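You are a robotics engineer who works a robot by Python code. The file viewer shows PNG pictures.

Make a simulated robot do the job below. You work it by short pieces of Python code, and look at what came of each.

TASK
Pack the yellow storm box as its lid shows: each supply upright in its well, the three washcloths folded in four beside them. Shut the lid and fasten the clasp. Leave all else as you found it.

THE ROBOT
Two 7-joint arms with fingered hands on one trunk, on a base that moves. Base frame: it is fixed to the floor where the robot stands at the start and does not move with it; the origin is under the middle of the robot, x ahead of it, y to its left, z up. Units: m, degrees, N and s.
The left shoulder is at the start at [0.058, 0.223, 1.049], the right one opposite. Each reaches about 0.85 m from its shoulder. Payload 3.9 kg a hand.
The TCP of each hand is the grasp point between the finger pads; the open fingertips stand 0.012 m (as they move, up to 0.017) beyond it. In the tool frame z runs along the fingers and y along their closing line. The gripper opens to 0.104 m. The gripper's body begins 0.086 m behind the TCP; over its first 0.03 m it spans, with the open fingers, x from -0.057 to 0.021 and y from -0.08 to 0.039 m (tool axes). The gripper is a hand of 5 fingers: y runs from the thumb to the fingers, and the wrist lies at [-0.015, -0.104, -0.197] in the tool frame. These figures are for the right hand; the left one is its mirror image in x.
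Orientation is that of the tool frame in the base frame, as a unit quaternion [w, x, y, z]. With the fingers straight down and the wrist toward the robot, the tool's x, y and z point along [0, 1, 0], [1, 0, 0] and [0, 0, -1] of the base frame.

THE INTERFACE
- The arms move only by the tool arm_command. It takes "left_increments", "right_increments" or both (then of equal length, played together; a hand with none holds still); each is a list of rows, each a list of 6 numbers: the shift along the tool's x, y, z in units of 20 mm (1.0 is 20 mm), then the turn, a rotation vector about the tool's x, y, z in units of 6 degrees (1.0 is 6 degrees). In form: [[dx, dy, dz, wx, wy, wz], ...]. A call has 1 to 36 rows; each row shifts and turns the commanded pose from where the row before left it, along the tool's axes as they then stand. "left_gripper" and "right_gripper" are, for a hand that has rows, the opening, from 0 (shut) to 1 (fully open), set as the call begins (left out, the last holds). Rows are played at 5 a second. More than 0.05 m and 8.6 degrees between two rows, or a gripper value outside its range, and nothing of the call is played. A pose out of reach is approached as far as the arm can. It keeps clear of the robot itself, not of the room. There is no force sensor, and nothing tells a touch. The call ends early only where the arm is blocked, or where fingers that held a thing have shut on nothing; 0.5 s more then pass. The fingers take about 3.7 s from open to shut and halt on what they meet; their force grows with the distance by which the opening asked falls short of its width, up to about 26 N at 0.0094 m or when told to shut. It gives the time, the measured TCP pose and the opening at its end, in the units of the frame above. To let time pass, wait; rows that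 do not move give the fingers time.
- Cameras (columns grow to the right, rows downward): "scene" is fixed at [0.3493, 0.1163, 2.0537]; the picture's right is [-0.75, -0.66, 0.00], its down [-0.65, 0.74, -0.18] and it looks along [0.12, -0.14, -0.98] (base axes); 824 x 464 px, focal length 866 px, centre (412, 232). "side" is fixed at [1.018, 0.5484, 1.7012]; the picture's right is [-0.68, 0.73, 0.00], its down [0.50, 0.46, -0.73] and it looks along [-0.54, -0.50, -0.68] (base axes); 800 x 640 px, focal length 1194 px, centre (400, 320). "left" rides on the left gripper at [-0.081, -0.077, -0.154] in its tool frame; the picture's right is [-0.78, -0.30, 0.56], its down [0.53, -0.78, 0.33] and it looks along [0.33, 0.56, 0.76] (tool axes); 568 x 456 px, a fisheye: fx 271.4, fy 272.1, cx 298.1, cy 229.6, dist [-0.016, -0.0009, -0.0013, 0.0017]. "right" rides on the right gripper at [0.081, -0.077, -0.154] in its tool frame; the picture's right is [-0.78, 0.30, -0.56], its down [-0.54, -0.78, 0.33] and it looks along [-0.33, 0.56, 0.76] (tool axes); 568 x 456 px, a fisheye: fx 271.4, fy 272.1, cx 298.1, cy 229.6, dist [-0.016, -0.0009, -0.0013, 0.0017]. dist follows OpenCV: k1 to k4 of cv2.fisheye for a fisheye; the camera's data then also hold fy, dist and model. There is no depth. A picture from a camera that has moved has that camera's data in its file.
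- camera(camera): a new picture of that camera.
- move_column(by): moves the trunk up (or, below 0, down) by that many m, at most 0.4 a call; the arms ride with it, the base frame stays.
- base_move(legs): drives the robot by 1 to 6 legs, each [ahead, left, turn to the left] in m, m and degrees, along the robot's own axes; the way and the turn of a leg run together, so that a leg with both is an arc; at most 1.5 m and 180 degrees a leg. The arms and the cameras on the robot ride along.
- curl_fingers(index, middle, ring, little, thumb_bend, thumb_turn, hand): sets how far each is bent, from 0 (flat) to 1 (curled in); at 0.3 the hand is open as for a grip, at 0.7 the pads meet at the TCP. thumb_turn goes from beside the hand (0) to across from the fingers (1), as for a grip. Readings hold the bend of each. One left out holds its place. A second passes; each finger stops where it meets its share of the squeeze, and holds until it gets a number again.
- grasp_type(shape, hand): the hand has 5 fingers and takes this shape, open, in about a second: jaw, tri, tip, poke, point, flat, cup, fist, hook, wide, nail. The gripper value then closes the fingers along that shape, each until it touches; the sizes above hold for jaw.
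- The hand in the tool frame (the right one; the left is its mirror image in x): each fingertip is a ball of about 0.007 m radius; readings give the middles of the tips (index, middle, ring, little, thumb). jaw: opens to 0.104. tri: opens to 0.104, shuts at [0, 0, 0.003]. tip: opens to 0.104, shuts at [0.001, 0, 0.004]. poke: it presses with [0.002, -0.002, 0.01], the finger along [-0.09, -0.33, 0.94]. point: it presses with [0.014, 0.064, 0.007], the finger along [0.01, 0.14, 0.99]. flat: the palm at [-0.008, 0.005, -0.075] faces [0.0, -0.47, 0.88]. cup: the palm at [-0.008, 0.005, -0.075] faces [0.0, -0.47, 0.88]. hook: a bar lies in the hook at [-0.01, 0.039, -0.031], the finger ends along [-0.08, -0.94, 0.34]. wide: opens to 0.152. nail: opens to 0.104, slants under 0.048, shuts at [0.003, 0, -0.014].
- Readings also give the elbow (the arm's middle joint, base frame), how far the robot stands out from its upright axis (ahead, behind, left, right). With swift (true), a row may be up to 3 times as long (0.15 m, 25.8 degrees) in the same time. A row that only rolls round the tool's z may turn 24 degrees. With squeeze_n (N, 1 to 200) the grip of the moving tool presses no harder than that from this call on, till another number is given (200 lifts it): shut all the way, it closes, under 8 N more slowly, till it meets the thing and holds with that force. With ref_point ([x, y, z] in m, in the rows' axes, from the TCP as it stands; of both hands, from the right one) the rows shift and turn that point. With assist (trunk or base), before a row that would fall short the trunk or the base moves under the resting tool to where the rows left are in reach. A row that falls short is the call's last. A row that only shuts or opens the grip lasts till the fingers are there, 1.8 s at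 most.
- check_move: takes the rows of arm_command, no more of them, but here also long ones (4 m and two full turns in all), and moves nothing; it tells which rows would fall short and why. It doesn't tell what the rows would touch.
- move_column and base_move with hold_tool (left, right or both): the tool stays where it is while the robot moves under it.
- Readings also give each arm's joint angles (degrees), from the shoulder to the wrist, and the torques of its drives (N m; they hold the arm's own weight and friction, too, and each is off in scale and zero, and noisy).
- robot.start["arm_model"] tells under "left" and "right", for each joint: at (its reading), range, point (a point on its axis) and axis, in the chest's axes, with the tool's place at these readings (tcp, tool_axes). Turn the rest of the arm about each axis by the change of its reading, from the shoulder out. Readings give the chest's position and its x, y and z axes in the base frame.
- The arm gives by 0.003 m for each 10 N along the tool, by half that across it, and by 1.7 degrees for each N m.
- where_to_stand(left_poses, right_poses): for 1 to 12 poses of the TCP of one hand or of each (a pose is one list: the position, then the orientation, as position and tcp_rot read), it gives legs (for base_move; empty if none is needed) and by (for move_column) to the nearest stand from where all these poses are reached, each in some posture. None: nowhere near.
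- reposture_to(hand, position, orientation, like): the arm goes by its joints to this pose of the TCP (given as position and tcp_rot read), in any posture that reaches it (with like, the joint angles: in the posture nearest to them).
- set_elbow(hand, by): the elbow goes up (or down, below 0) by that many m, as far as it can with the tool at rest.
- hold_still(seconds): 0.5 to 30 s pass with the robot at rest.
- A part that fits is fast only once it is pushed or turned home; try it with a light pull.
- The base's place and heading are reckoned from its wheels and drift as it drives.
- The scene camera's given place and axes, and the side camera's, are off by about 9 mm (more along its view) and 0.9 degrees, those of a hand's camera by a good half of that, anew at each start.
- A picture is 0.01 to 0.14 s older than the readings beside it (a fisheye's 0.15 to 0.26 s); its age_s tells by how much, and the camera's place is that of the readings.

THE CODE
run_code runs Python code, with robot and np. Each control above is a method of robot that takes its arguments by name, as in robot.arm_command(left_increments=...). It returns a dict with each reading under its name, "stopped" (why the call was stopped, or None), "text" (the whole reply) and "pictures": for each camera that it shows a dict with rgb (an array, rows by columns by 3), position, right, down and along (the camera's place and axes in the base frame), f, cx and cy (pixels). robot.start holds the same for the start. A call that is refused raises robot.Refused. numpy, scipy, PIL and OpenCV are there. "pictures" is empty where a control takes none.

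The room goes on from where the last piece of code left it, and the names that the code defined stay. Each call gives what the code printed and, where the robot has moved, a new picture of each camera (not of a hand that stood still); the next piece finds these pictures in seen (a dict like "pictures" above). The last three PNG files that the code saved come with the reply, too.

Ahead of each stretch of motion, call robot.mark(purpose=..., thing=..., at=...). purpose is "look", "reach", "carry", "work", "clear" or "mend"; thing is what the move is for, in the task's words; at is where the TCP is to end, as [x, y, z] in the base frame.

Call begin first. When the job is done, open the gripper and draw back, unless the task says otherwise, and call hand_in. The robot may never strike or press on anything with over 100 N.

Request:
begin()

```text
The code runs in /workdir/runs/start0.
time: 0.0
left_position: [0.4964, 0.2816, 1.0458]
left_tcp_rot: [-0.001, 0.707, 0.707, -0.001]
left_finger_gap: 0.1036
left_shape: jaw
left_bend: [0.3, 0.3, 0.3, 0.3, 0.3, 0.97]
left_fingertips: [[-0.0057, 0.0583, 0.0029], [0.0106, 0.0586, 0.0036], [0.0283, 0.0599, -0.0001], [0.0431, 0.0571, -0.0191], [0.0, -0.0593, 0.0018]]
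left_joint angles: [106.9, 60.4, -61.1, 111.0, 77.5, -97.2, 46.1]
left_joint torques: [13.06, -0.89, 8.07, -3.16, -0.62, 0.6, 0.06]
left_elbow: [0.233, 0.499, 1.081]
right_position: [0.5132, -0.1967, 1.0643]
right_tcp_rot: [-0.001, 0.707, 0.707, 0.0]
right_finger_gap: 0.1036
right_shape: jaw
right_bend: [0.3, 0.3, 0.3, 0.3, 0.3, 0.97]
right_fingertips: [[0.006, 0.0572, 0.0032], [-0.0106, 0.0592, 0.0037], [-0.0283, 0.059, 0.0011], [-0.0431, 0.057, -0.0188], [-0.0002, -0.0589, 0.0023]]
right_joint angles: [116.7, 47.6, -71.4, 106.9, -101.8, 97.1, -123.5]
right_joint torques: [12.75, -1.17, 5.67, -1.14, -0.6, -0.57, 0.03]
right_elbow: [0.281, -0.452, 1.123]
trunk travel left (down, up): [-0.173, 0.218]
robot x, y, heading: [0.0006, 0.0011, 0.1]
stands out: [0.59, 0.42, 0.58, 0.52]
chest position: [0.0208, 0.0003, 1.058]
chest axes: [[0.9853, 0.0, -0.1706], [0.0, 1.0, -0.0003], [0.1706, 0.0003, 0.9853]]
at 0 s; pictures: scene, right, left, side
```

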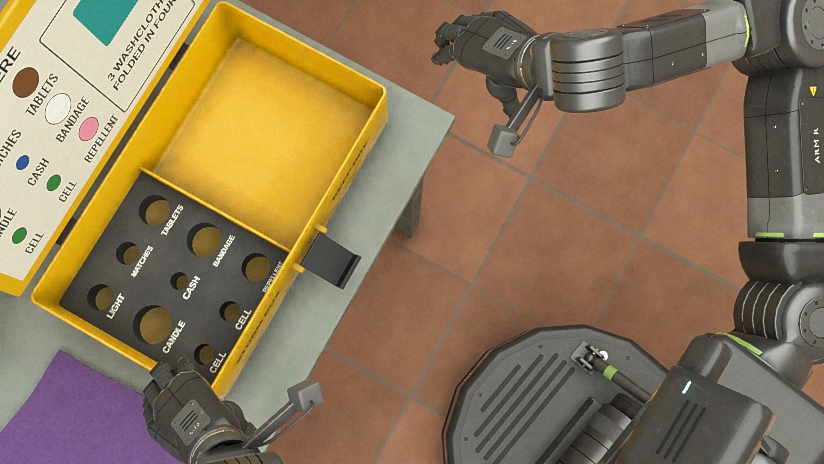

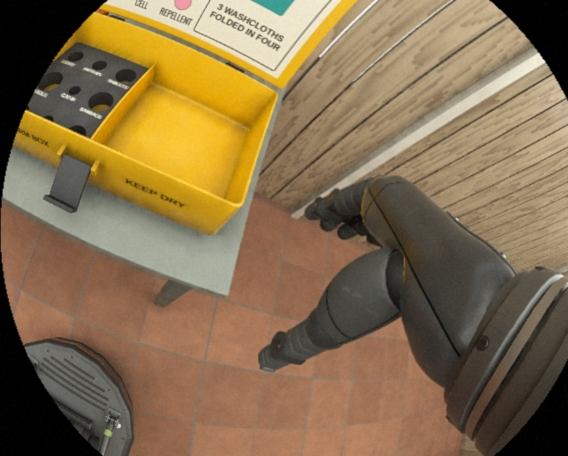

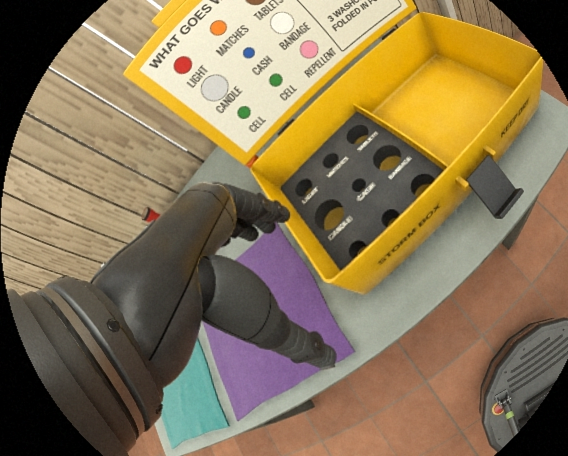

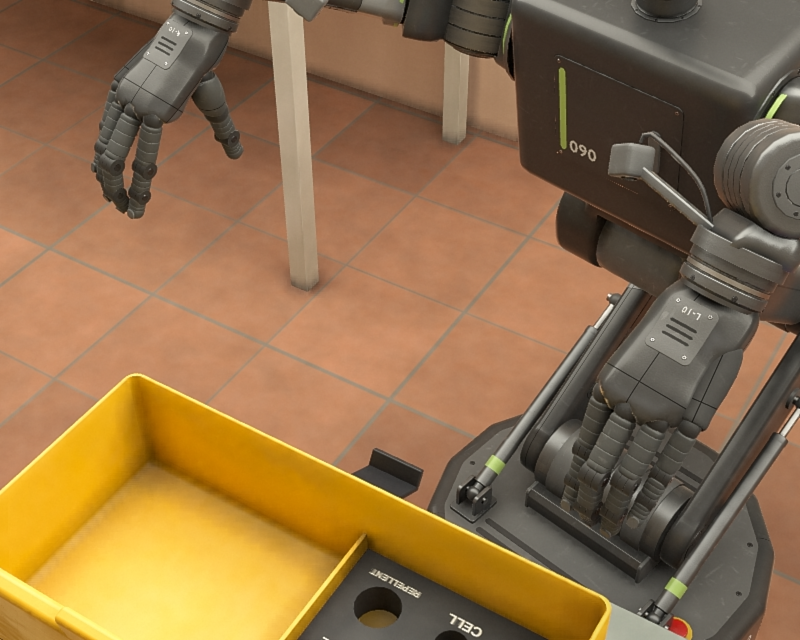

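```python
import json, os
from PIL import Image
s=robot.start
print([k for k in s.keys()])
print(s['arm_model'])
for k,p in s['pictures'].items():
    print(k,{a:(b if a!='rgb' else b.shape) for a,b in p.items()})
print(os.listdir('.'))
Image.fromarray(s['pictures']['left']['rgb']).resize((1420,1140),Image.LANCZOS).save('a.png')
Image.fromarray(s['pictures']['right']['rgb']).resize((1420,1140),Image.LANCZOS).save('b.png')
Image.fromarray(s['pictures']['scene']['rgb']).resize((1648,928),Image.LANCZOS).save('c.png')
print([m for m in dir(robot) if not m.startswith('_')])
```

```text
['stopped', 'text', 'time', 'left_position', 'left_tcp_rot', 'left_finger_gap', 'left_shape', 'left_bend', 'left_fingertips', 'left_joint angles', 'left_joint torques', 'left_elbow', 'right_position', 'right_tcp_rot', 'right_finger_gap', 'right_shape', 'right_bend', 'right_fingertips', 'right_joint angles', 'right_joint torques', 'right_elbow', 'trunk travel left (down, up)', 'robot x, y, heading', 'stands out', 'chest position', 'chest axes', 'pictures', 'arm_model']
{'left': {'at': [106.91, 60.42, -61.11, 110.98, 77.46, -97.22, 46.12], 'range': [[-66.0, 170.0], [-23.0, 147.0], [-147.0, 147.0], [2.0, 144.0], [-164.0, 164.0], [-115.0, 115.0], [-172.0, 172.0]], 'point': [[0.0386, 0.1533, -0.0025], [0.0386, 0.2228, -0.0025], [0.085, 0.3083, 0.0117], [0.205, 0.499, 0.0586], [0.2547, 0.443, 0.123], [0.3326, 0.2959, 0.2438], [0.3727, 0.296, 0.2062]], 'axis': [[0.0, -1.0, -0.0003], [-0.2925, -0.0003, 0.9563], [-0.472, -0.8696, -0.1446], [0.6579, -0.2383, -0.7144], [-0.3788, 0.7151, -0.5875], [-0.4925, -0.6932, -0.5262], [-0.7297, -0.0006, 0.6838]], 'slides': [False, False, False, False, False, False, False], 'tcp': [0.4693, 0.2811, 0.0674], 'tool_axes': [[-0.0005, 1.0, 0.0003], [0.9852, 0.0005, 0.1713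], [0.1713, 0.0004, -0.9852]]}, 'right': {'at': [116.66, 47.57, -71.43, 106.94, -101.79, 97.06, -123.51], 'range': [[-66.0, 170.0], [-23.0, 147.0], [-147.0, 147.0], [2.0, 144.0], [-164.0, 164.0], [-115.0, 115.0], [-172.0, 172.0]], 'point': [[0.0386, -0.1538, -0.0026], [0.0386, -0.2233, -0.0026], [0.0979, -0.2959, 0.0272], [0.2456, -0.4524, 0.1088], [0.2875, -0.3828, 0.1651], [0.3461, -0.2128, 0.2648], [0.3862, -0.2126, 0.2271]], 'axis': [[0.0, -1.0, -0.0003], [0.4503, 0.0002, -0.8929], [0.6024, -0.7382, 0.3036], [-0.6367, -0.215, 0.7405], [0.285, 0.8267, 0.4851], [-0.5713, 0.5529, -0.6066], [0.7288, 0.0019, -0.6847]], 'slides': [False, False, False, False, False, False, False], 'tcp': [0.4826, -0.1973, 0.0882], 'tool_axes': [[-0.0008, 1.0, 0.0019], [0.9854, 0.0005, 0.17], [0.17, 0.0021, -0.9854]]}}
scene {'position': array([0.3493, 0.1163, 2.0537]), 'right': array([-0.7548, -0.656 ,  0.    ]), 'down': array([-0.6454,  0.7426, -0.1788]), 'along': array([ 0.1173, -0.135 , -0.9839]), 'f': 865.8, 'cx': 412.0, 'cy': 232.0, 'age_s': 0.018, 'rgb': (464, 824, 3)}
right {'position': array([ 0.4368, -0.1149,  1.2189]), 'right': array([ 0.2979, -0.7764,  0.5554]), 'down': array([-0.7769, -0.5352, -0.3315]), 'along': array([ 0.5547, -0.3327, -0.7627]), 'f': 271.4, 'cx': 298.1, 'cy': 229.6, 'fy': 272.1, 'dist': array([-0.016 , -0.0009, -0.0013,  0.0017]), 'model': 'fisheye', 'age_s': 0.191, 'rgb': (456, 568, 3)}
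left {'position': array([0.4208, 0.2004, 1.1991]), 'right': array([-0.2957, -0.7767, -0.5561]), 'down': array([-0.7774,  0.534 , -0.3324]), 'along': array([ 0.5551,  0.334 , -0.7618]), 'f': 271.4, 'cx': 298.1, 'cy': 229.6, 'fy': 272.1, 'dist': array([-0.016 , -0.0009, -0.0013,  0.0017]), 'model': 'fisheye', 'age_s': 0.254, 'rgb': (456, 568, 3)}
side {'position': array([1.018 , 0.5484, 1.7012]), 'right': array([-0.6818,  0.7315,  0.    ]), 'down': array([ 0.4973,  0.4635, -0.7334]), 'along': array([-0.5365, -0.5   , -0.6798]), 'f': 1194.3, 'cx': 400.0, 'cy': 320.0, 'age_s': 0.021, 'rgb': (640, 800, 3)}
['now.json', '.link', '.new', '.mark', '.shown', 'printed.txt', 'pics']
['Refused', 'start']
at 0 s; pictures: a.png, b.png, c.png
```

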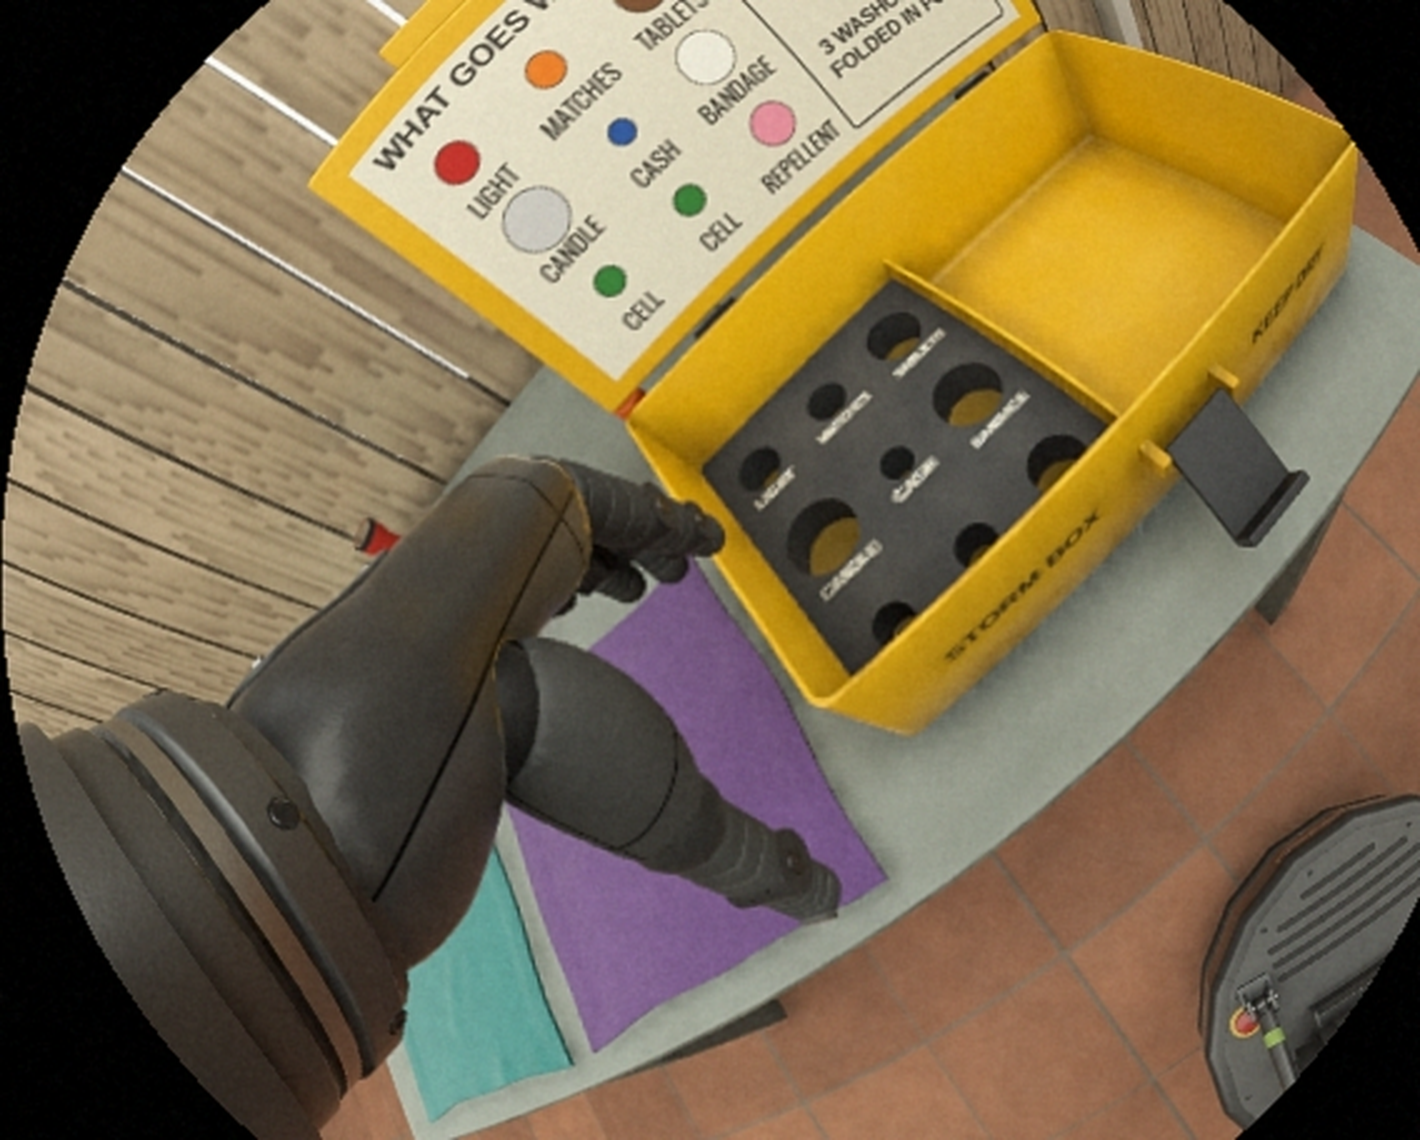

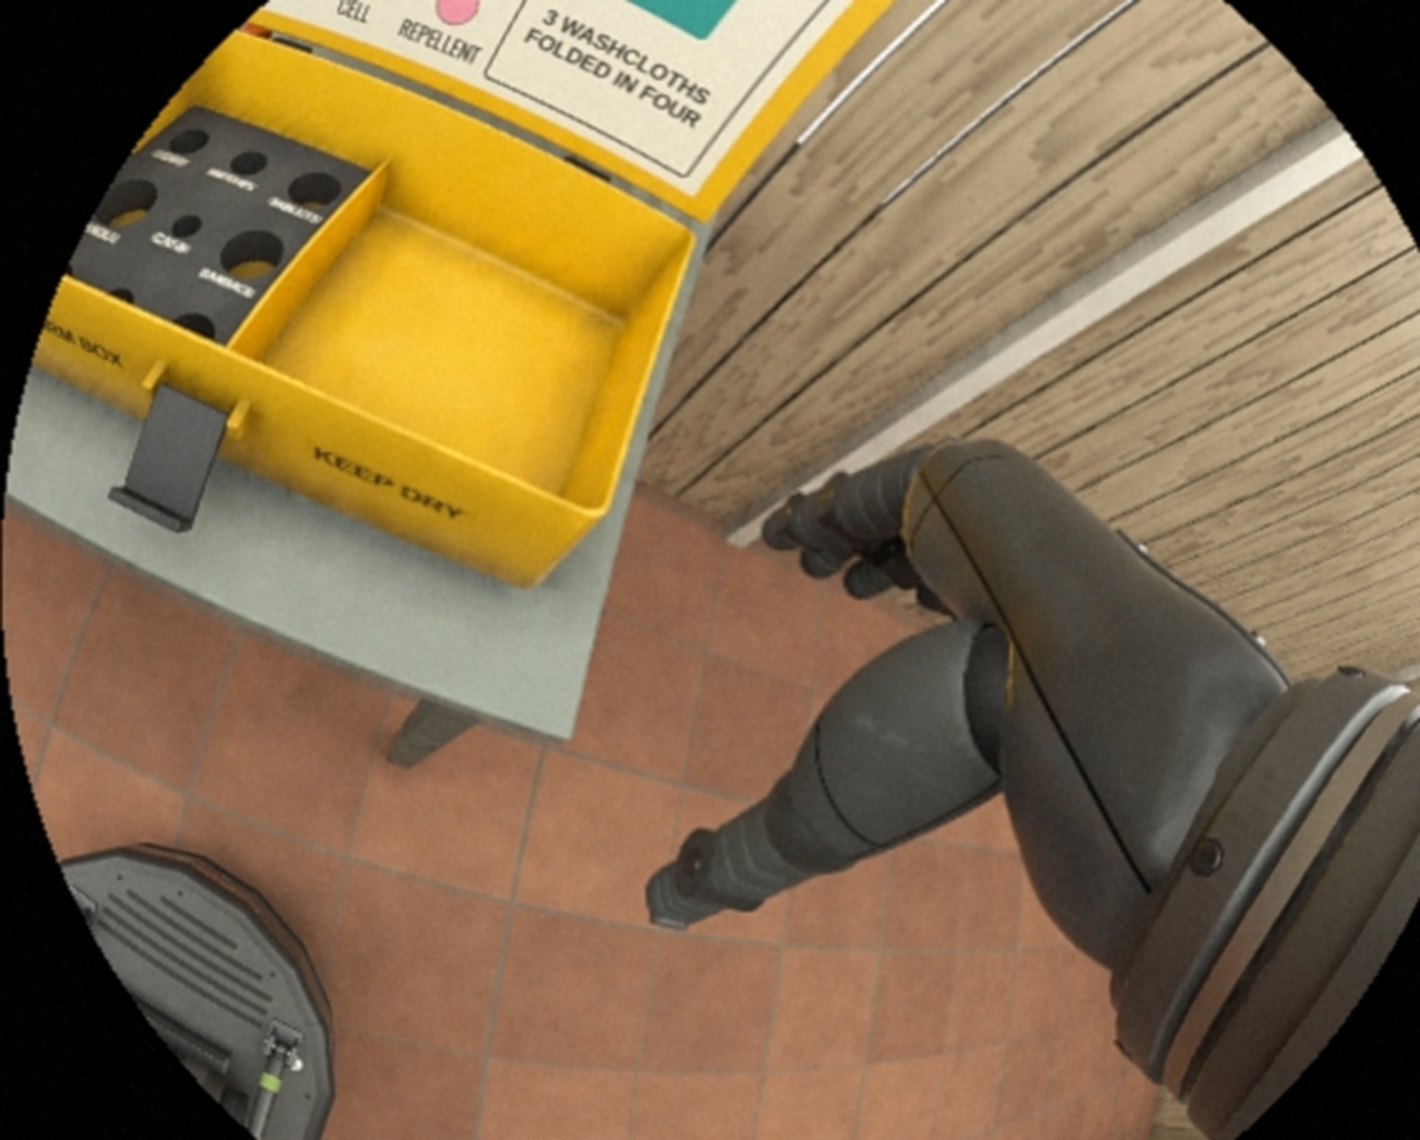

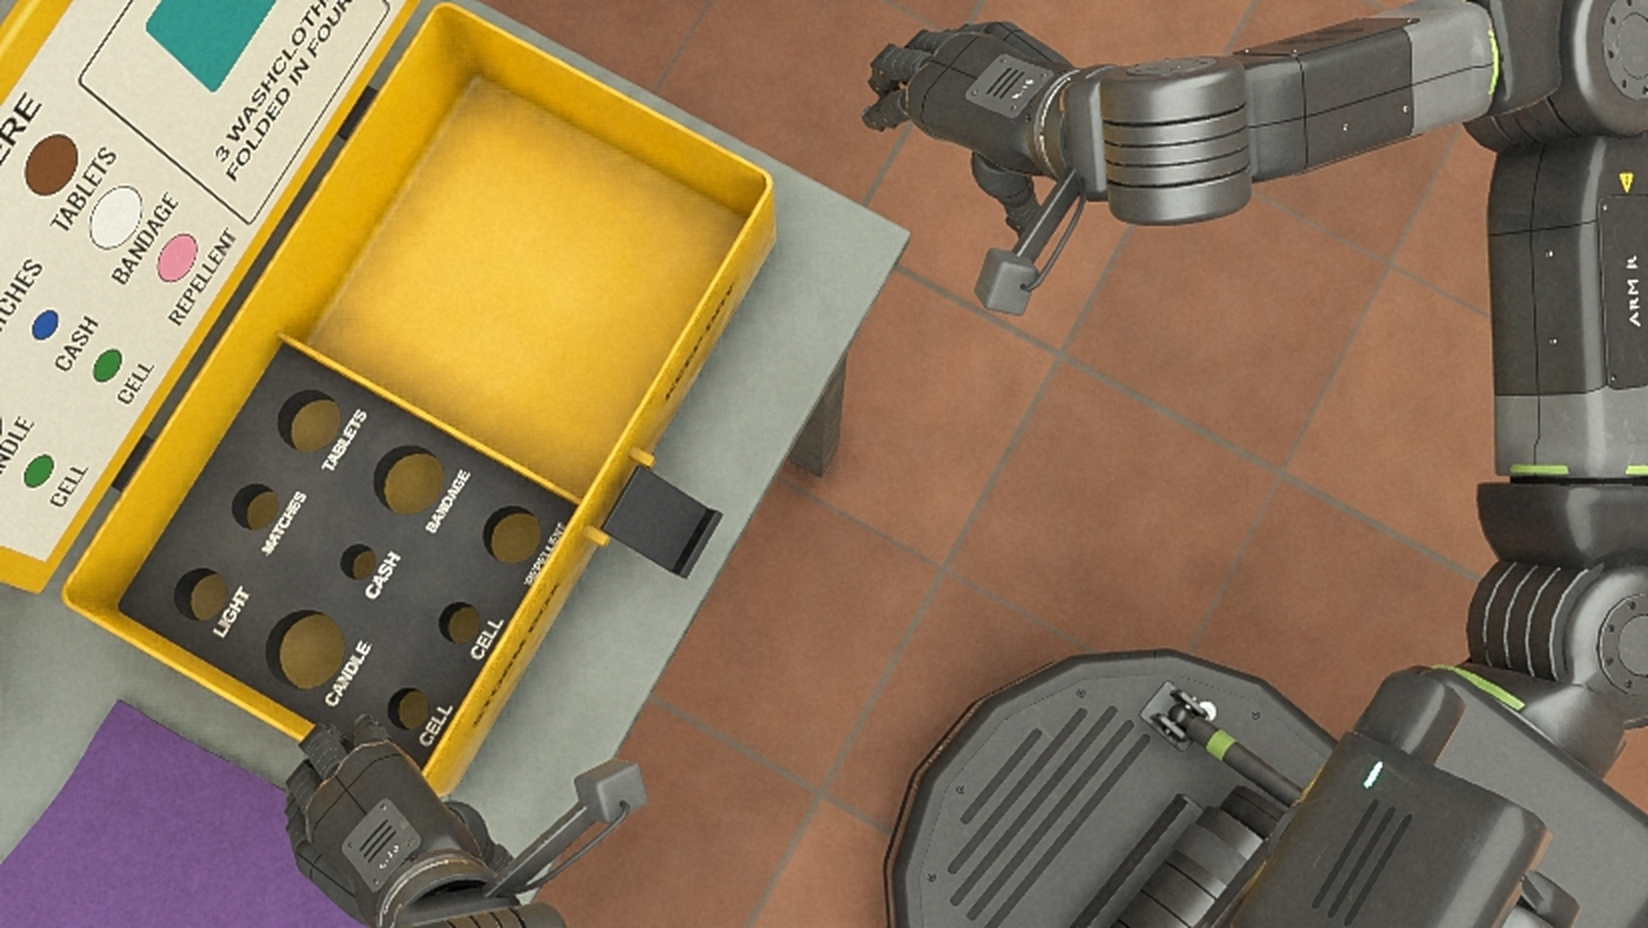

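```python
lib = r'''
import numpy as np, cv2
from PIL import Image, ImageDraw
from scipy.spatial.transform import Rotation as Rot, Slerp
from scipy.optimize import least_squares
np.set_printoptions(precision=4, suppress=True, linewidth=150)
def camR(p):
    R=np.array([p['right'],p['down'],p['along']],float).T
    U,_,Vt=np.linalg.svd(R); return U@Vt
def rays(p,uv):
    uv=np.atleast_2d(np.array(uv,float))
    x=(uv[:,0]-p['cx'])/p['f']; y=(uv[:,1]-p['cy'])/p.get('fy',p['f'])
    if p.get('model')=='fisheye':
        td=np.hypot(x,y); k=p['dist']; t=td.copy()
        for i in range(12):
            f=t*(1+k[0]*t**2+k[1]*t**4+k[2]*t**6+k[3]*t**8)-td
            df=1+3*k[0]*t**2+5*k[1]*t**4+7*k[2]*t**6+9*k[3]*t**8
            t=t-f/df
        s=np.sin(t)/np.maximum(td,1e-9)
        d=np.stack([x*s,y*s,np.cos(t)],1)
    else:
        d=np.stack([x,y,np.ones_like(x)],1); d/=np.linalg.norm(d,axis=1)[:,None]
    return d@camR(p).T
def proj(p,P):
    P=np.atleast_2d(np.array(P,float))
    c=(P-np.array(p['position']))@camR(p)
    if p.get('model')=='fisheye':
        r=np.hypot(c[:,0],c[:,1]); t=np.arctan2(r,c[:,2]); k=p['dist']
        td=t*(1+k[0]*t**2+k[1]*t**4+k[2]*t**6+k[3]*t**8)
        s=td/np.maximum(r,1e-9)
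        return np.stack([p['cx']+p['f']*c[:,0]*s,p['cy']+p['fy']*c[:,1]*s],1)
    return np.stack([p['cx']+p['f']*c[:,0]/c[:,2],p['cy']+p['f']*c[:,1]/c[:,2]],1)
def onz(p,uv,z):
    d=rays(p,uv); o=np.array(p['position'])
    t=(z-o[2])/d[:,2]
    r=o+d*t[:,None]
    return r[0] if np.ndim(uv)==1 else r
def tri(obs):
    A=np.zeros((3,3)); b=np.zeros(3)
    for p,uv in obs:
        d=rays(p,uv)[0]; M=np.eye(3)-np.outer(d,d); A+=M; b+=M@np.array(p['position'])
    P=np.linalg.solve(A,b)
    e=[np.linalg.norm(np.cross(P-np.array(p['position']),rays(p,uv)[0])) for p,uv in obs]
    return P,np.array(e)
def crop(p,box,sc=4,name='a.png',pts=None,grid=20,gamma=1.0):
    rgb=p['rgb'] if isinstance(p,dict) else p
    if gamma!=1.0: rgb=(255*(rgb/255.)**gamma).astype(np.uint8)
    im=Image.fromarray(rgb).crop(box); im=im.resize((int(im.width*sc),int(im.height*sc)),Image.BICUBIC)
    d=ImageDraw.Draw(im)
    if grid:
        for u in range(-(-box[0]//grid)*grid,box[2],grid):
            X=(u-box[0]+.5)*sc; d.line([X,0,X,8],fill=(255,0,0)); d.text((X+2,8),str(u),fill=(255,0,0))
        for v in range(-(-box[1]//grid)*grid,box[3],grid):
            Y=(v-box[1]+.5)*sc; d.line([0,Y,8,Y],fill=(255,0,0)); d.text((10,Y-5),str(v),fill=(255,0,0))
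    if pts is not None:
        for u,v in np.atleast_2d(pts):
            X=(u-box[0]+.5)*sc;Y=(v-box[1]+.5)*sc
            d.ellipse([X-1.5,Y-1.5,X+1.5,Y+1.5],fill=(0,255,255))
    if name: im.save(name)
    return im
def ortho(p,z,xr,yr,res=0.001,name='a.png',grid=0.05,pts=None,gamma=1.0):
    # top view: up = +x, left = +y
    xs=np.arange(xr[1],xr[0],-res); ys=np.arange(yr[1],yr[0],-res)
    X,Y=np.meshgrid(xs,ys,indexing='ij')
    uv=proj(p,np.stack([X.ravel(),Y.ravel(),np.full(X.size,z)],1)).astype(np.float32)
    im=cv2.remap(p['rgb'],uv[:,0].reshape(X.shape),uv[:,1].reshape(X.shape),cv2.INTER_CUBIC)
    if gamma!=1.0: im=(255*(im/255.)**gamma).astype(np.uint8)
    if name is None: return im
    I=Image.fromarray(im); d=ImageDraw.Draw(I)
    if grid:
        for x in np.arange(np.ceil(xr[0]/grid)*grid,xr[1],grid):
            r=(xr[1]-x)/res; d.text((2,r-5),'%.2f'%x,fill=(255,0,0))
            for y in np.arange(np.ceil(yr[0]/grid)*grid,yr[1],grid):
                c=(yr[1]-y)/res; d.line([c-3,r,c+3,r],fill=(255,0,0)); d.line([c,r-3,c,r+3],fill=(255,0,0))
        for y in np.arange(np.ceil(yr[0]/grid)*grid,yr[1],grid):
            d.text(((yr[1]-y)/res-10,2),'%.2f'%y,fill=(255,0,0))
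    if pts is not None:
        for q in pts:
            r=(xr[1]-q[0])/res;c=(yr[1]-q[1])/res; d.ellipse([c-1.5,r-1.5,c+1.5,r+1.5],fill=(0,255,255))
    I.save(name); return im
def q2R(q): return Rot.from_quat([q[1],q[2],q[3],q[0]]).as_matrix()
def R2q(R):
    q=Rot.from_matrix(R).as_quat(); return [float(q[3]),float(q[0]),float(q[1]),float(q[2])]
'''
open('lib.py','w').write(lib); exec(lib)
S0=robot.start['pictures']
sc,L,Rr,sd=S0['scene'],S0['left'],S0['right'],S0['side']
def a(u,v): return (u/2.5-.3,v/2.5-.3)
def c(u,v): return (u/2-.25,v/2-.25)
pts={'table front right':[(sc,c(908,233)),(Rr,a(573,738))],
'rim front right':[(sc,c(772,176)),(Rr,a(602,514)),(L,a(1352,135)),(sd,(135,375))],
'rim back right':[(sc,c(442,2)),(Rr,a(694,234)),(L,a(1055,30))],
'rim back left':[(sc,c(62,600)),(L,a(628,420))],
'rim front left':[(L,a(820,706)),(sd,(609,602))],
'bottom front left':[(L,a(910,735))],
'candle':[(sc,c(305,650)),(L,a(824,536)),(Rr,a(128,203))],
'bandage':[(sc,c(408,480)),(L,a(967,395)),(Rr,a(252,254))],
'cash':[(sc,c(358,561)),(L,a(897,463)),(Rr,a(187,226))],
'tablets':[(sc,c(309,421)),(L,a(894,336)),(Rr,a(315,190))],
'repel':[(sc,c(511,535)),(sd,(378,608))],
'purple corner':[(sc,c(120,700)),(L,a(690,553))],
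'floor back right':[(sc,c(478,78)),(L,a(1095,140)),(Rr,a(622,322))],
'clasp tip r':[(sc,c(722,514)),(L,a(1308,478)),(Rr,a(187,528))],
'divider back':[(sc,c(281,337)),(L,a(887,263)),(Rr,a(388,162))],
}
for k,o in pts.items():
    if len(o)>1: print(k,*tri(o))
```

```text
table front right [ 0.5848 -0.2554  0.6972] [0.0039 0.0039]
rim front right [ 0.6332 -0.155   0.9246] [0.0138 0.0023 0.0066 0.0111]
rim back right [ 0.9005 -0.1067  0.9187] [0.0056 0.0059 0.0004]
rim back left [0.8014 0.3623 0.9189] [0.0052 0.0052]
rim front left [0.532  0.3092 0.9293] [0.002 0.002]
candle [0.6758 0.2927 0.8386] [0.008  0.0039 0.0044]
bandage [0.7058 0.1602 0.8354] [0.0094 0.0039 0.0061]
cash [0.6907 0.225  0.8387] [0.0096 0.0045 0.0056]
tablets [0.7898 0.1753 0.8356] [0.0087 0.0034 0.0059]
repel [0.6207 0.1408 0.8489] [0.0091 0.0091]
purple corner [0.7646 0.4105 0.8013] [0.0056 0.0056]
floor back right [ 0.8942 -0.1033  0.7998] [0.0058 0.0016 0.0057]
clasp tip r [0.5178 0.033  0.8629] [0.0081 0.0042 0.0044]
divider back [0.842  0.1435 0.8535] [0.008  0.003  0.0056]
at 0 s; pictures: none, as the robot has not moved
```

```python
ortho(L,0.79,(0.3,1.15),(-0.3,1.2),res=0.001,name='a.png',grid=0.1)
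ortho(sc,0.79,(0.3,1.1),(-0.4,0.7),res=0.001,name='b.png',grid=0.1)
ortho(Rr,0.79,(0.3,1.1),(-0.5,0.5),res=0.001,name='c.png',grid=0.1)
```

```text
at 0 s; pictures: a.png, b.png, c.png
```

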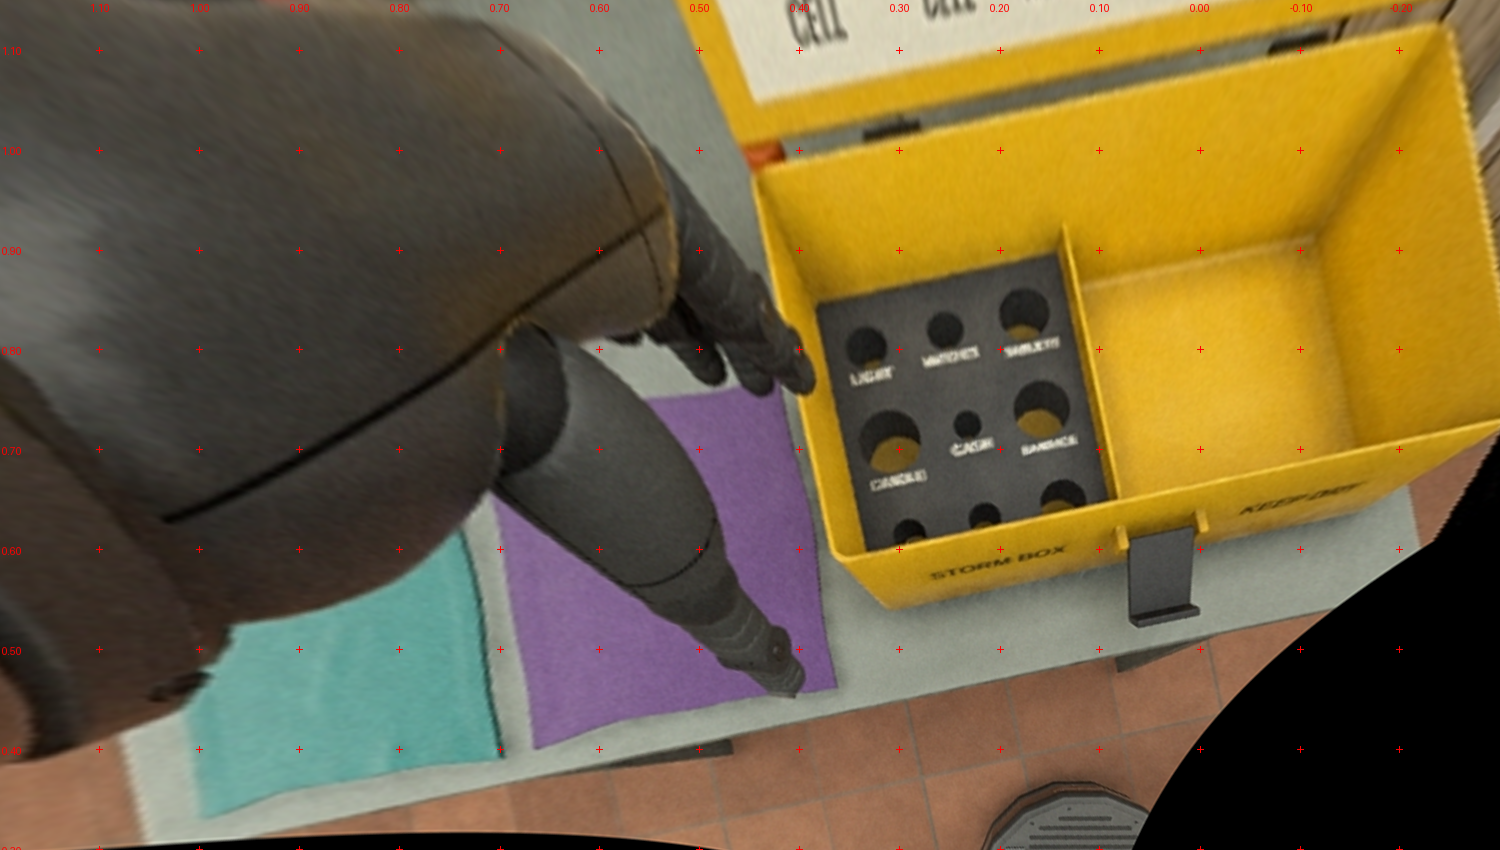

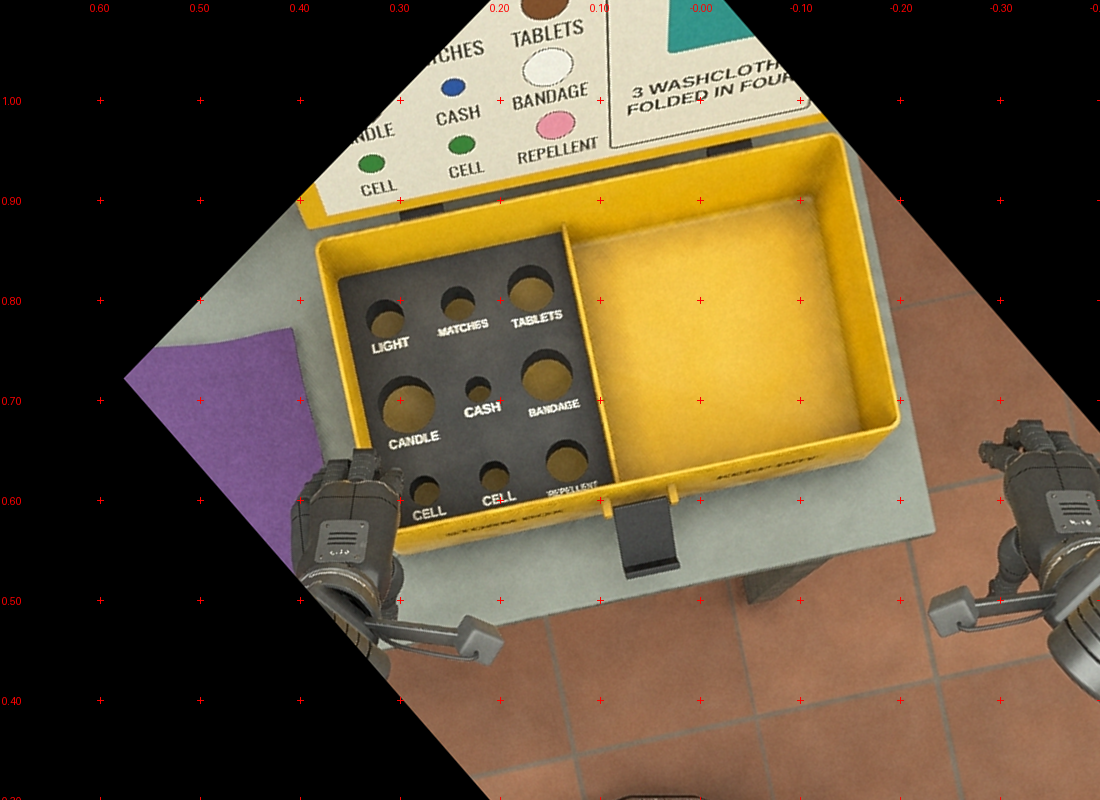

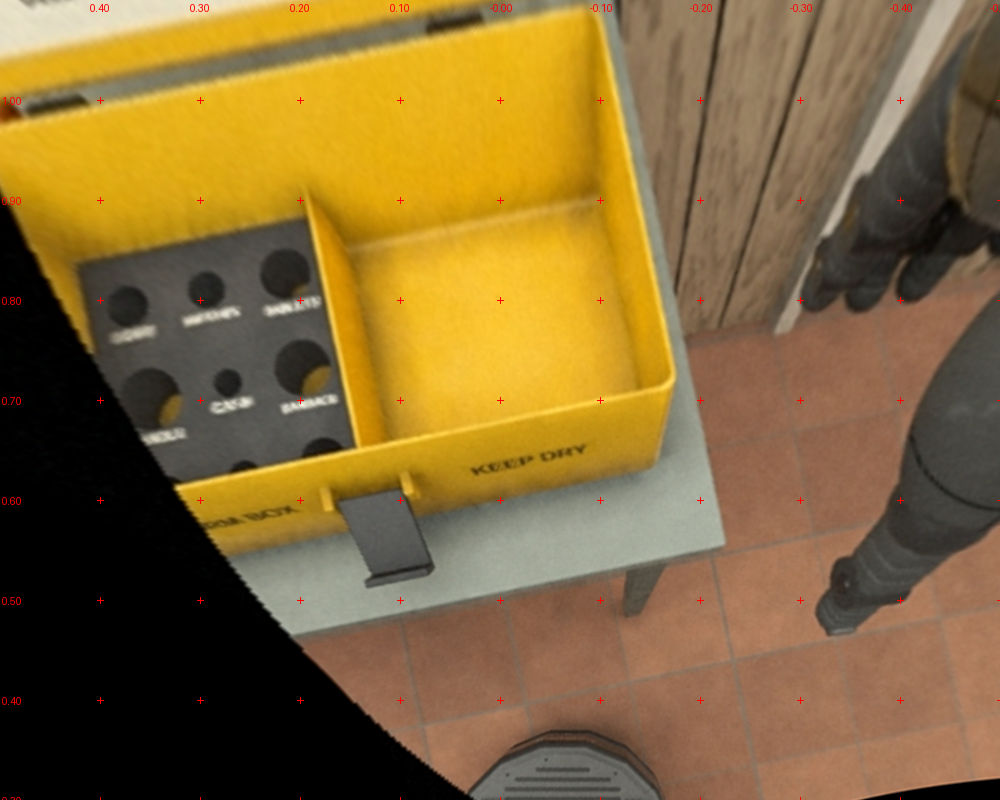

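```python
th=np.radians(11.0)
U=np.array([np.cos(th),np.sin(th),0]);V=np.array([-np.sin(th),np.cos(th),0]);Z=np.array([0,0,1.])
T=np.stack([U,V,Z],1)
def tuv(P): return np.array(P)@T
for z in (0.86,0.89,0.92): print('red',z,tuv(onz(L,a(365,530),z)), 'white',tuv(onz(L,a(258,662),z)))
print('table back edge',tuv(onz(L,[a(540,372),a(470,460)],0.79)))
print('table front edge L',tuv(onz(L,[a(415,1138),a(800,985),a(1000,840),a(1300,565)],0.79)))
print('table front edge R',tuv(onz(Rr,[a(573,738),a(300,645),a(10,497)],0.79)))
print('table front edge sc',tuv(onz(sc,[c(908,233),c(620,750)],0.79)))
print('purple',tuv(onz(L,[a(690,553),a(888,878),a(594,1053)],0.79)))
print('teal',tuv(onz(L,[a(574,1064),a(434,1121)],0.79)))
print('base outline', onz(sc,[c(885,860),c(920,755),c(990,690),c(1080,655),c(1170,650),c(1260,680),c(1330,735)],0.25))
print('leg', tri([(sc,c(822,478)),(Rr,a(403,768))]), tuv(onz(Rr,a(403,768),0)), tuv(onz(L,a(785,1015),0)))
print('lid top', rays(L,a(310,185)))
crop(L,(80,170,220,290),8,'a.png')
crop(L,(140,320,280,456),8,'b.png')
```

```text
red 0.86 [1.2772 0.6634 0.86  ] white [1.407  1.1416 0.86  ]
red 0.89 [1.2041 0.615  0.89  ] white [1.3225 1.0509 0.89  ]
red 0.92 [1.131  0.5666 0.92  ] white [1.2379 0.9602 0.92  ]
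table back edge [[1.2786 0.3202 0.79  ]
 [1.272  0.4809 0.79  ]]
table front edge L [[ 0.502   0.974   0.79  ]
 [ 0.4937  0.3614  0.79  ]
 [ 0.5006  0.1953  0.79  ]
 [ 0.4952 -0.0512  0.79  ]]
table front edge R [[ 0.5042 -0.3294  0.79  ]
 [ 0.4974 -0.1398  0.79  ]
 [ 0.4953  0.1114  0.79  ]]
table front edge sc [[ 0.5143 -0.3381  0.79  ]
 [ 0.503   0.1032  0.79  ]]
purple [[0.8378 0.2666 0.79  ]
 [0.5235 0.2676 0.79  ]
 [0.5199 0.5766 0.79  ]]
teal [[0.5183 0.6078 0.79  ]
 [0.5155 0.9044 0.79  ]]
base outline [[ 0.2499  0.1369  0.25  ]
 [ 0.2913  0.0334  0.25  ]
 [ 0.2796 -0.0645  0.25  ]
 [ 0.2323 -0.1534  0.25  ]
 [ 0.1651 -0.2187  0.25  ]
 [ 0.0753 -0.2558  0.25  ]
 [-0.0141 -0.2589  0.25  ]]
leg (array([ 0.6128, -0.1902, -0.2991]), array([0.0071, 0.0071])) [ 0.5284 -0.2816  0.    ] [0.5351 0.8994 0.    ]
lid top [[ 0.9222  0.3867 -0.0029]]
at 0 s; pictures: a.png, b.png
```

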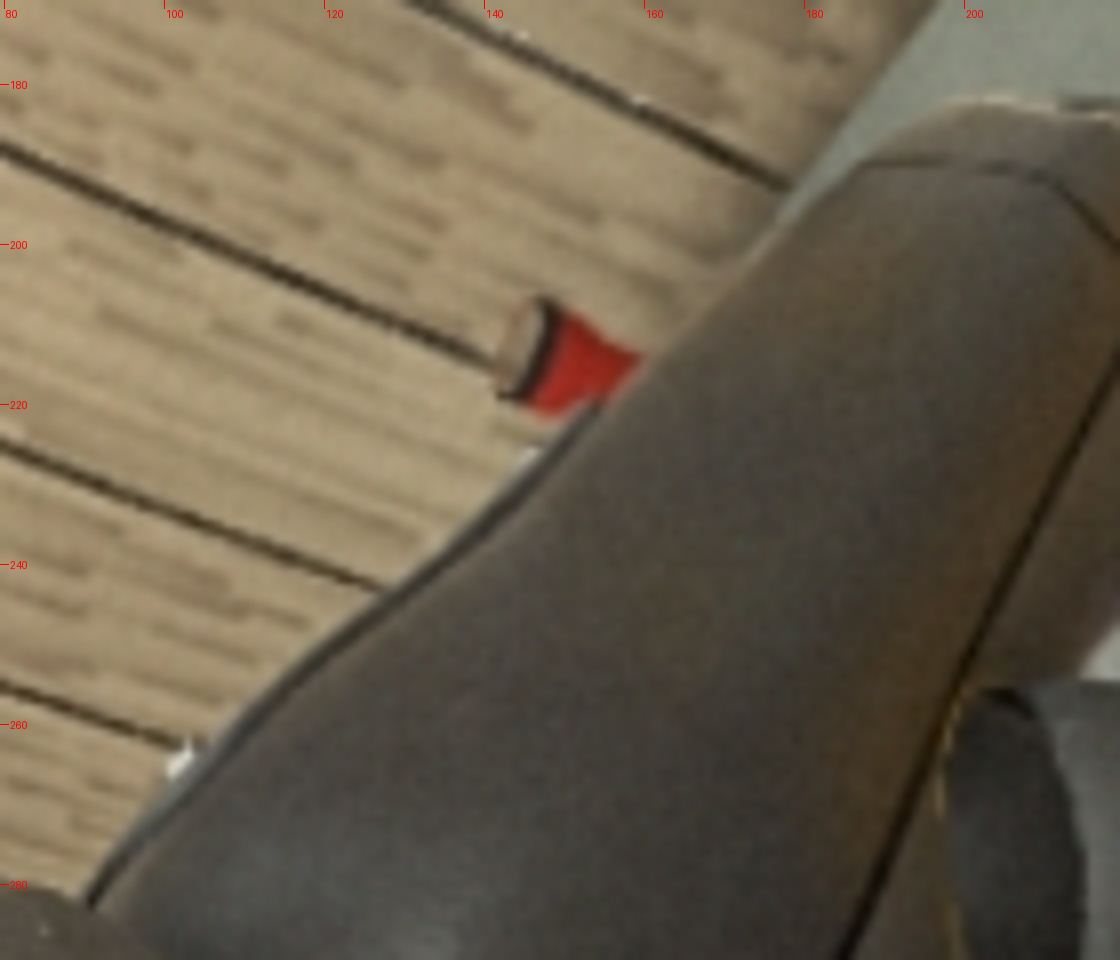

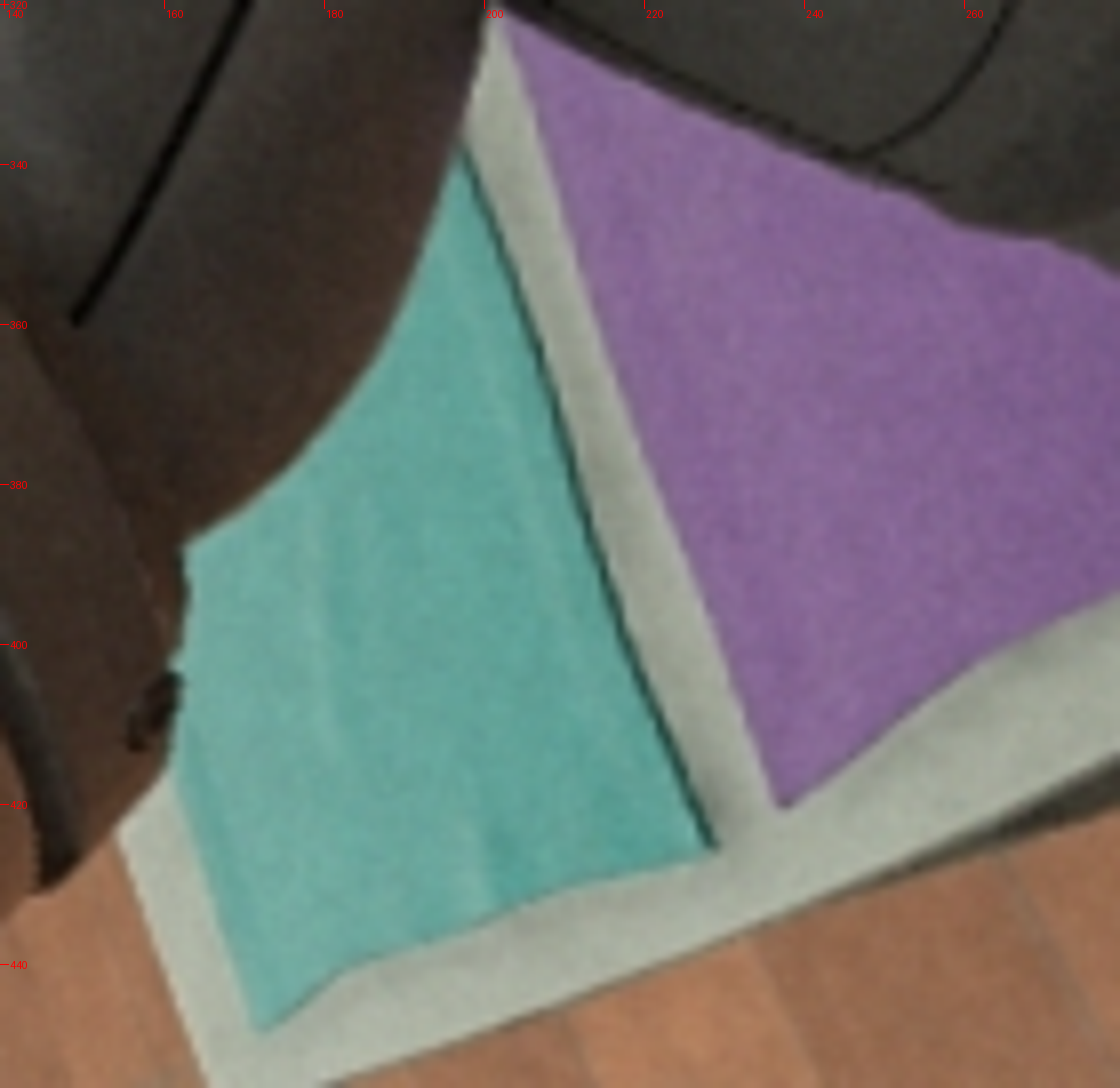

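```python
def show(r,keys=('left','right')):
    print('t',r['time'],'stopped',r['stopped'],'base',r['robot x, y, heading'],'chest',r['chest position'],'trunk',r['trunk travel left (down, up)'])
    for h in keys:
        print(h,'uvz',tuv(r[h+'_position']),'q',r[h+'_tcp_rot'],'gap',r[h+'_finger_gap'],'J',r[h+'_joint angles'],'elbow',tuv(r[h+'_elbow']))
def leg_to(r,u,v,hd):
    x,y,h=r['robot x, y, heading']
    P=u*U+v*V; d=P[:2]-np.array([x,y]); dh=np.radians(hd-h); m=np.radians(h)+dh/2
    Rm=np.array([[np.cos(m),np.sin(m)],[-np.sin(m),np.cos(m)]])
    k=1 if abs(dh)<1e-6 else (dh/2)/np.sin(dh/2)
    l=Rm@d*k
    return [float(l[0]),float(l[1]),float(np.degrees(dh))]
r=robot.start
lg=leg_to(r,0.20,0.48,11.0); print(lg)
robot.mark(purpose='reach',thing='supplies',at=list(map(float,0.713*U+0.283*V+1.064*Z)))
r=robot.base_move(legs=[lg]); show(r)
print(r['text'])
```

```text
[0.15303399414758959, 0.49653717111733775, 10.9]
t 3.1 stopped None base [0.111, 0.5057, 11.1] chest [0.131, 0.5126, 1.0581] trunk [-0.173, 0.218]
left uvz [0.7012 0.7603 1.0466] q [-0.001, 0.635, 0.772, -0.001] gap 0.1036 J [106.9, 60.4, -61.1, 111.0, 77.5, -97.3, 46.1] elbow [0.4377 0.9785 1.081 ]
right uvz [0.719  0.2821 1.0643] q [-0.002, 0.635, 0.772, -0.001] gap 0.1036 J [116.6, 47.6, -71.4, 106.9, -101.8, 97.1, -123.6] elbow [0.4882 0.0274 1.123 ]
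time: 3.1
left_position: [0.5433, 0.8801, 1.0466]
left_tcp_rot: [-0.001, 0.635, 0.772, -0.001]
left_finger_gap: 0.1036
left_shape: jaw
left_bend: [0.3, 0.3, 0.3, 0.3, 0.3, 0.97]
left_fingertips: [[-0.0057, 0.0583, 0.0029], [0.0106, 0.0586, 0.0036], [0.0283, 0.0599, -0.0001], [0.0431, 0.0571, -0.0191], [0.0, -0.0593, 0.0018]]
left_joint angles: [106.9, 60.4, -61.1, 111.0, 77.5, -97.3, 46.1]
left_joint torques: [12.59, -0.48, 7.76, -3.5, -0.69, 0.7, 0.03]
left_elbow: [0.243, 1.044, 1.081]
right_position: [0.652, 0.4141, 1.0643]
right_tcp_rot: [-0.002, 0.635, 0.772, -0.001]
right_finger_gap: 0.1036
right_shape: jaw
right_bend: [0.3, 0.3, 0.3, 0.3, 0.3, 0.97]
right_fingertips: [[0.006, 0.0572, 0.0032], [-0.0106, 0.0592, 0.0037], [-0.0283, 0.059, 0.0011], [-0.0431, 0.057, -0.0188], [-0.0002, -0.0589, 0.0023]]
right_joint angles: [116.6, 47.6, -71.4, 106.9, -101.8, 97.1, -123.6]
right_joint torques: [12.96, -1.76, 5.45, -1.33, -0.69, -0.55, 0.07]
right_elbow: [0.474, 0.12, 1.123]
trunk travel left (down, up): [-0.173, 0.218]
robot x, y, heading: [0.111, 0.5057, 11.1]
stands out: [0.59, 0.42, 0.58, 0.53]
chest position: [0.131, 0.5126, 1.0581]
chest axes: [[0.9669, 0.1901, -0.1701], [-0.1928, 0.9812, 0.0007], [0.1671, 0.0321, 0.9854]]
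at 3 s; pictures: scene, right, left, side
```

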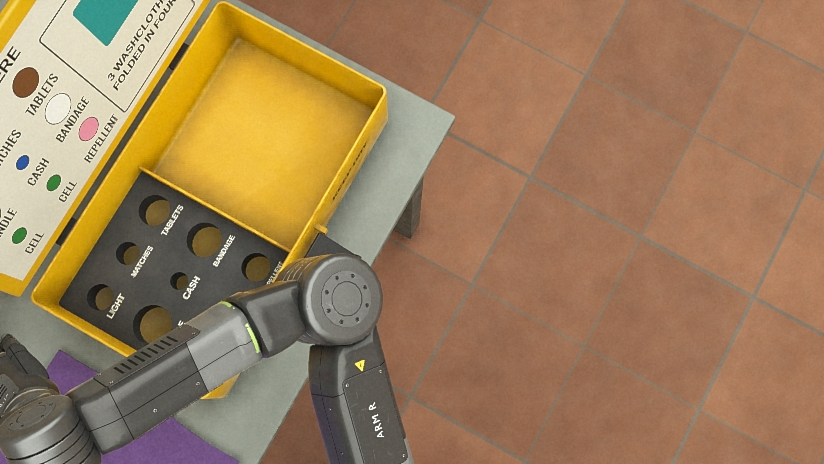

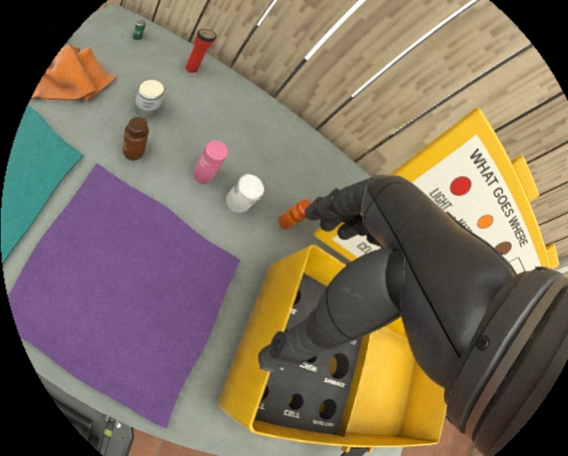

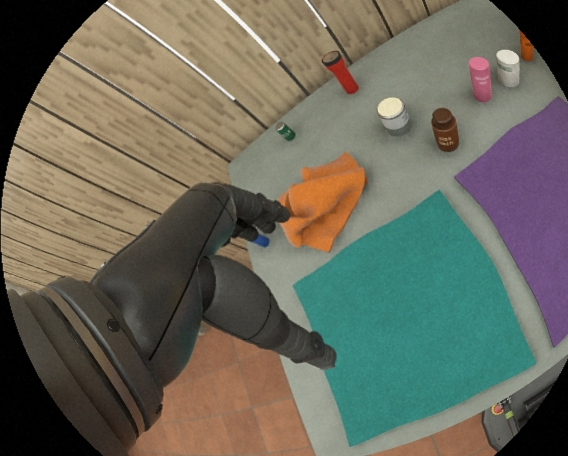

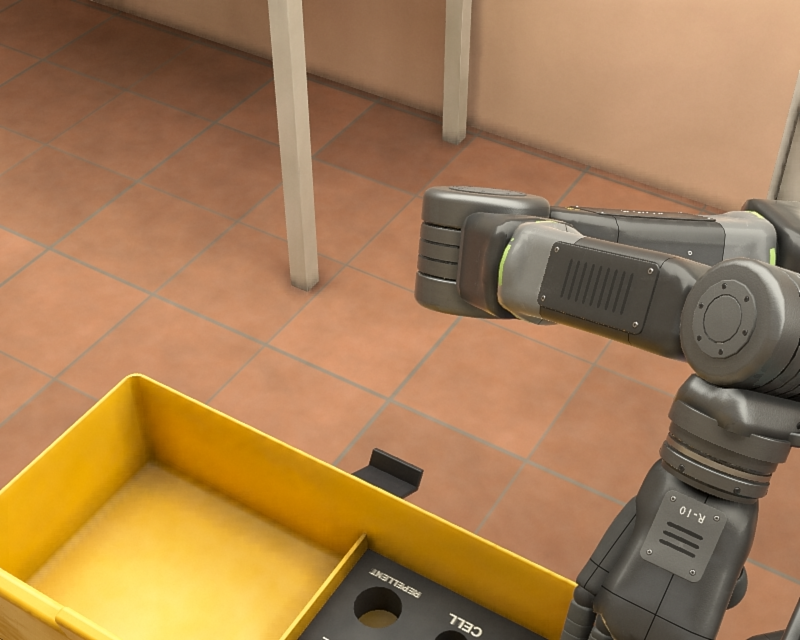

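```python
S1=dict(seen); R1=r
L1,Rr1=S1['left'],S1['right']
crop(L1,(220,0,568,270),4.5,'a.png')
crop(Rr1,(20,0,350,260),4.5,'b.png')
def orthoT(p,z,ur,vr,res=0.001,name='a.png',grid=0.05,pts=None,gamma=1.0):
    q=dict(p); q['position']=np.array(p['position'])@T
    for k in ('right','down','along'): q[k]=np.array(p[k])@T
    return ortho(q,z,ur,vr,res,name,grid,pts,gamma)
_=orthoT(L1,0.79,(0.45,1.35),(0.1,1.1),res=0.0008,name='c.png',grid=0.1)
```

```text
at 3 s; pictures: a.png, b.png, c.png
```

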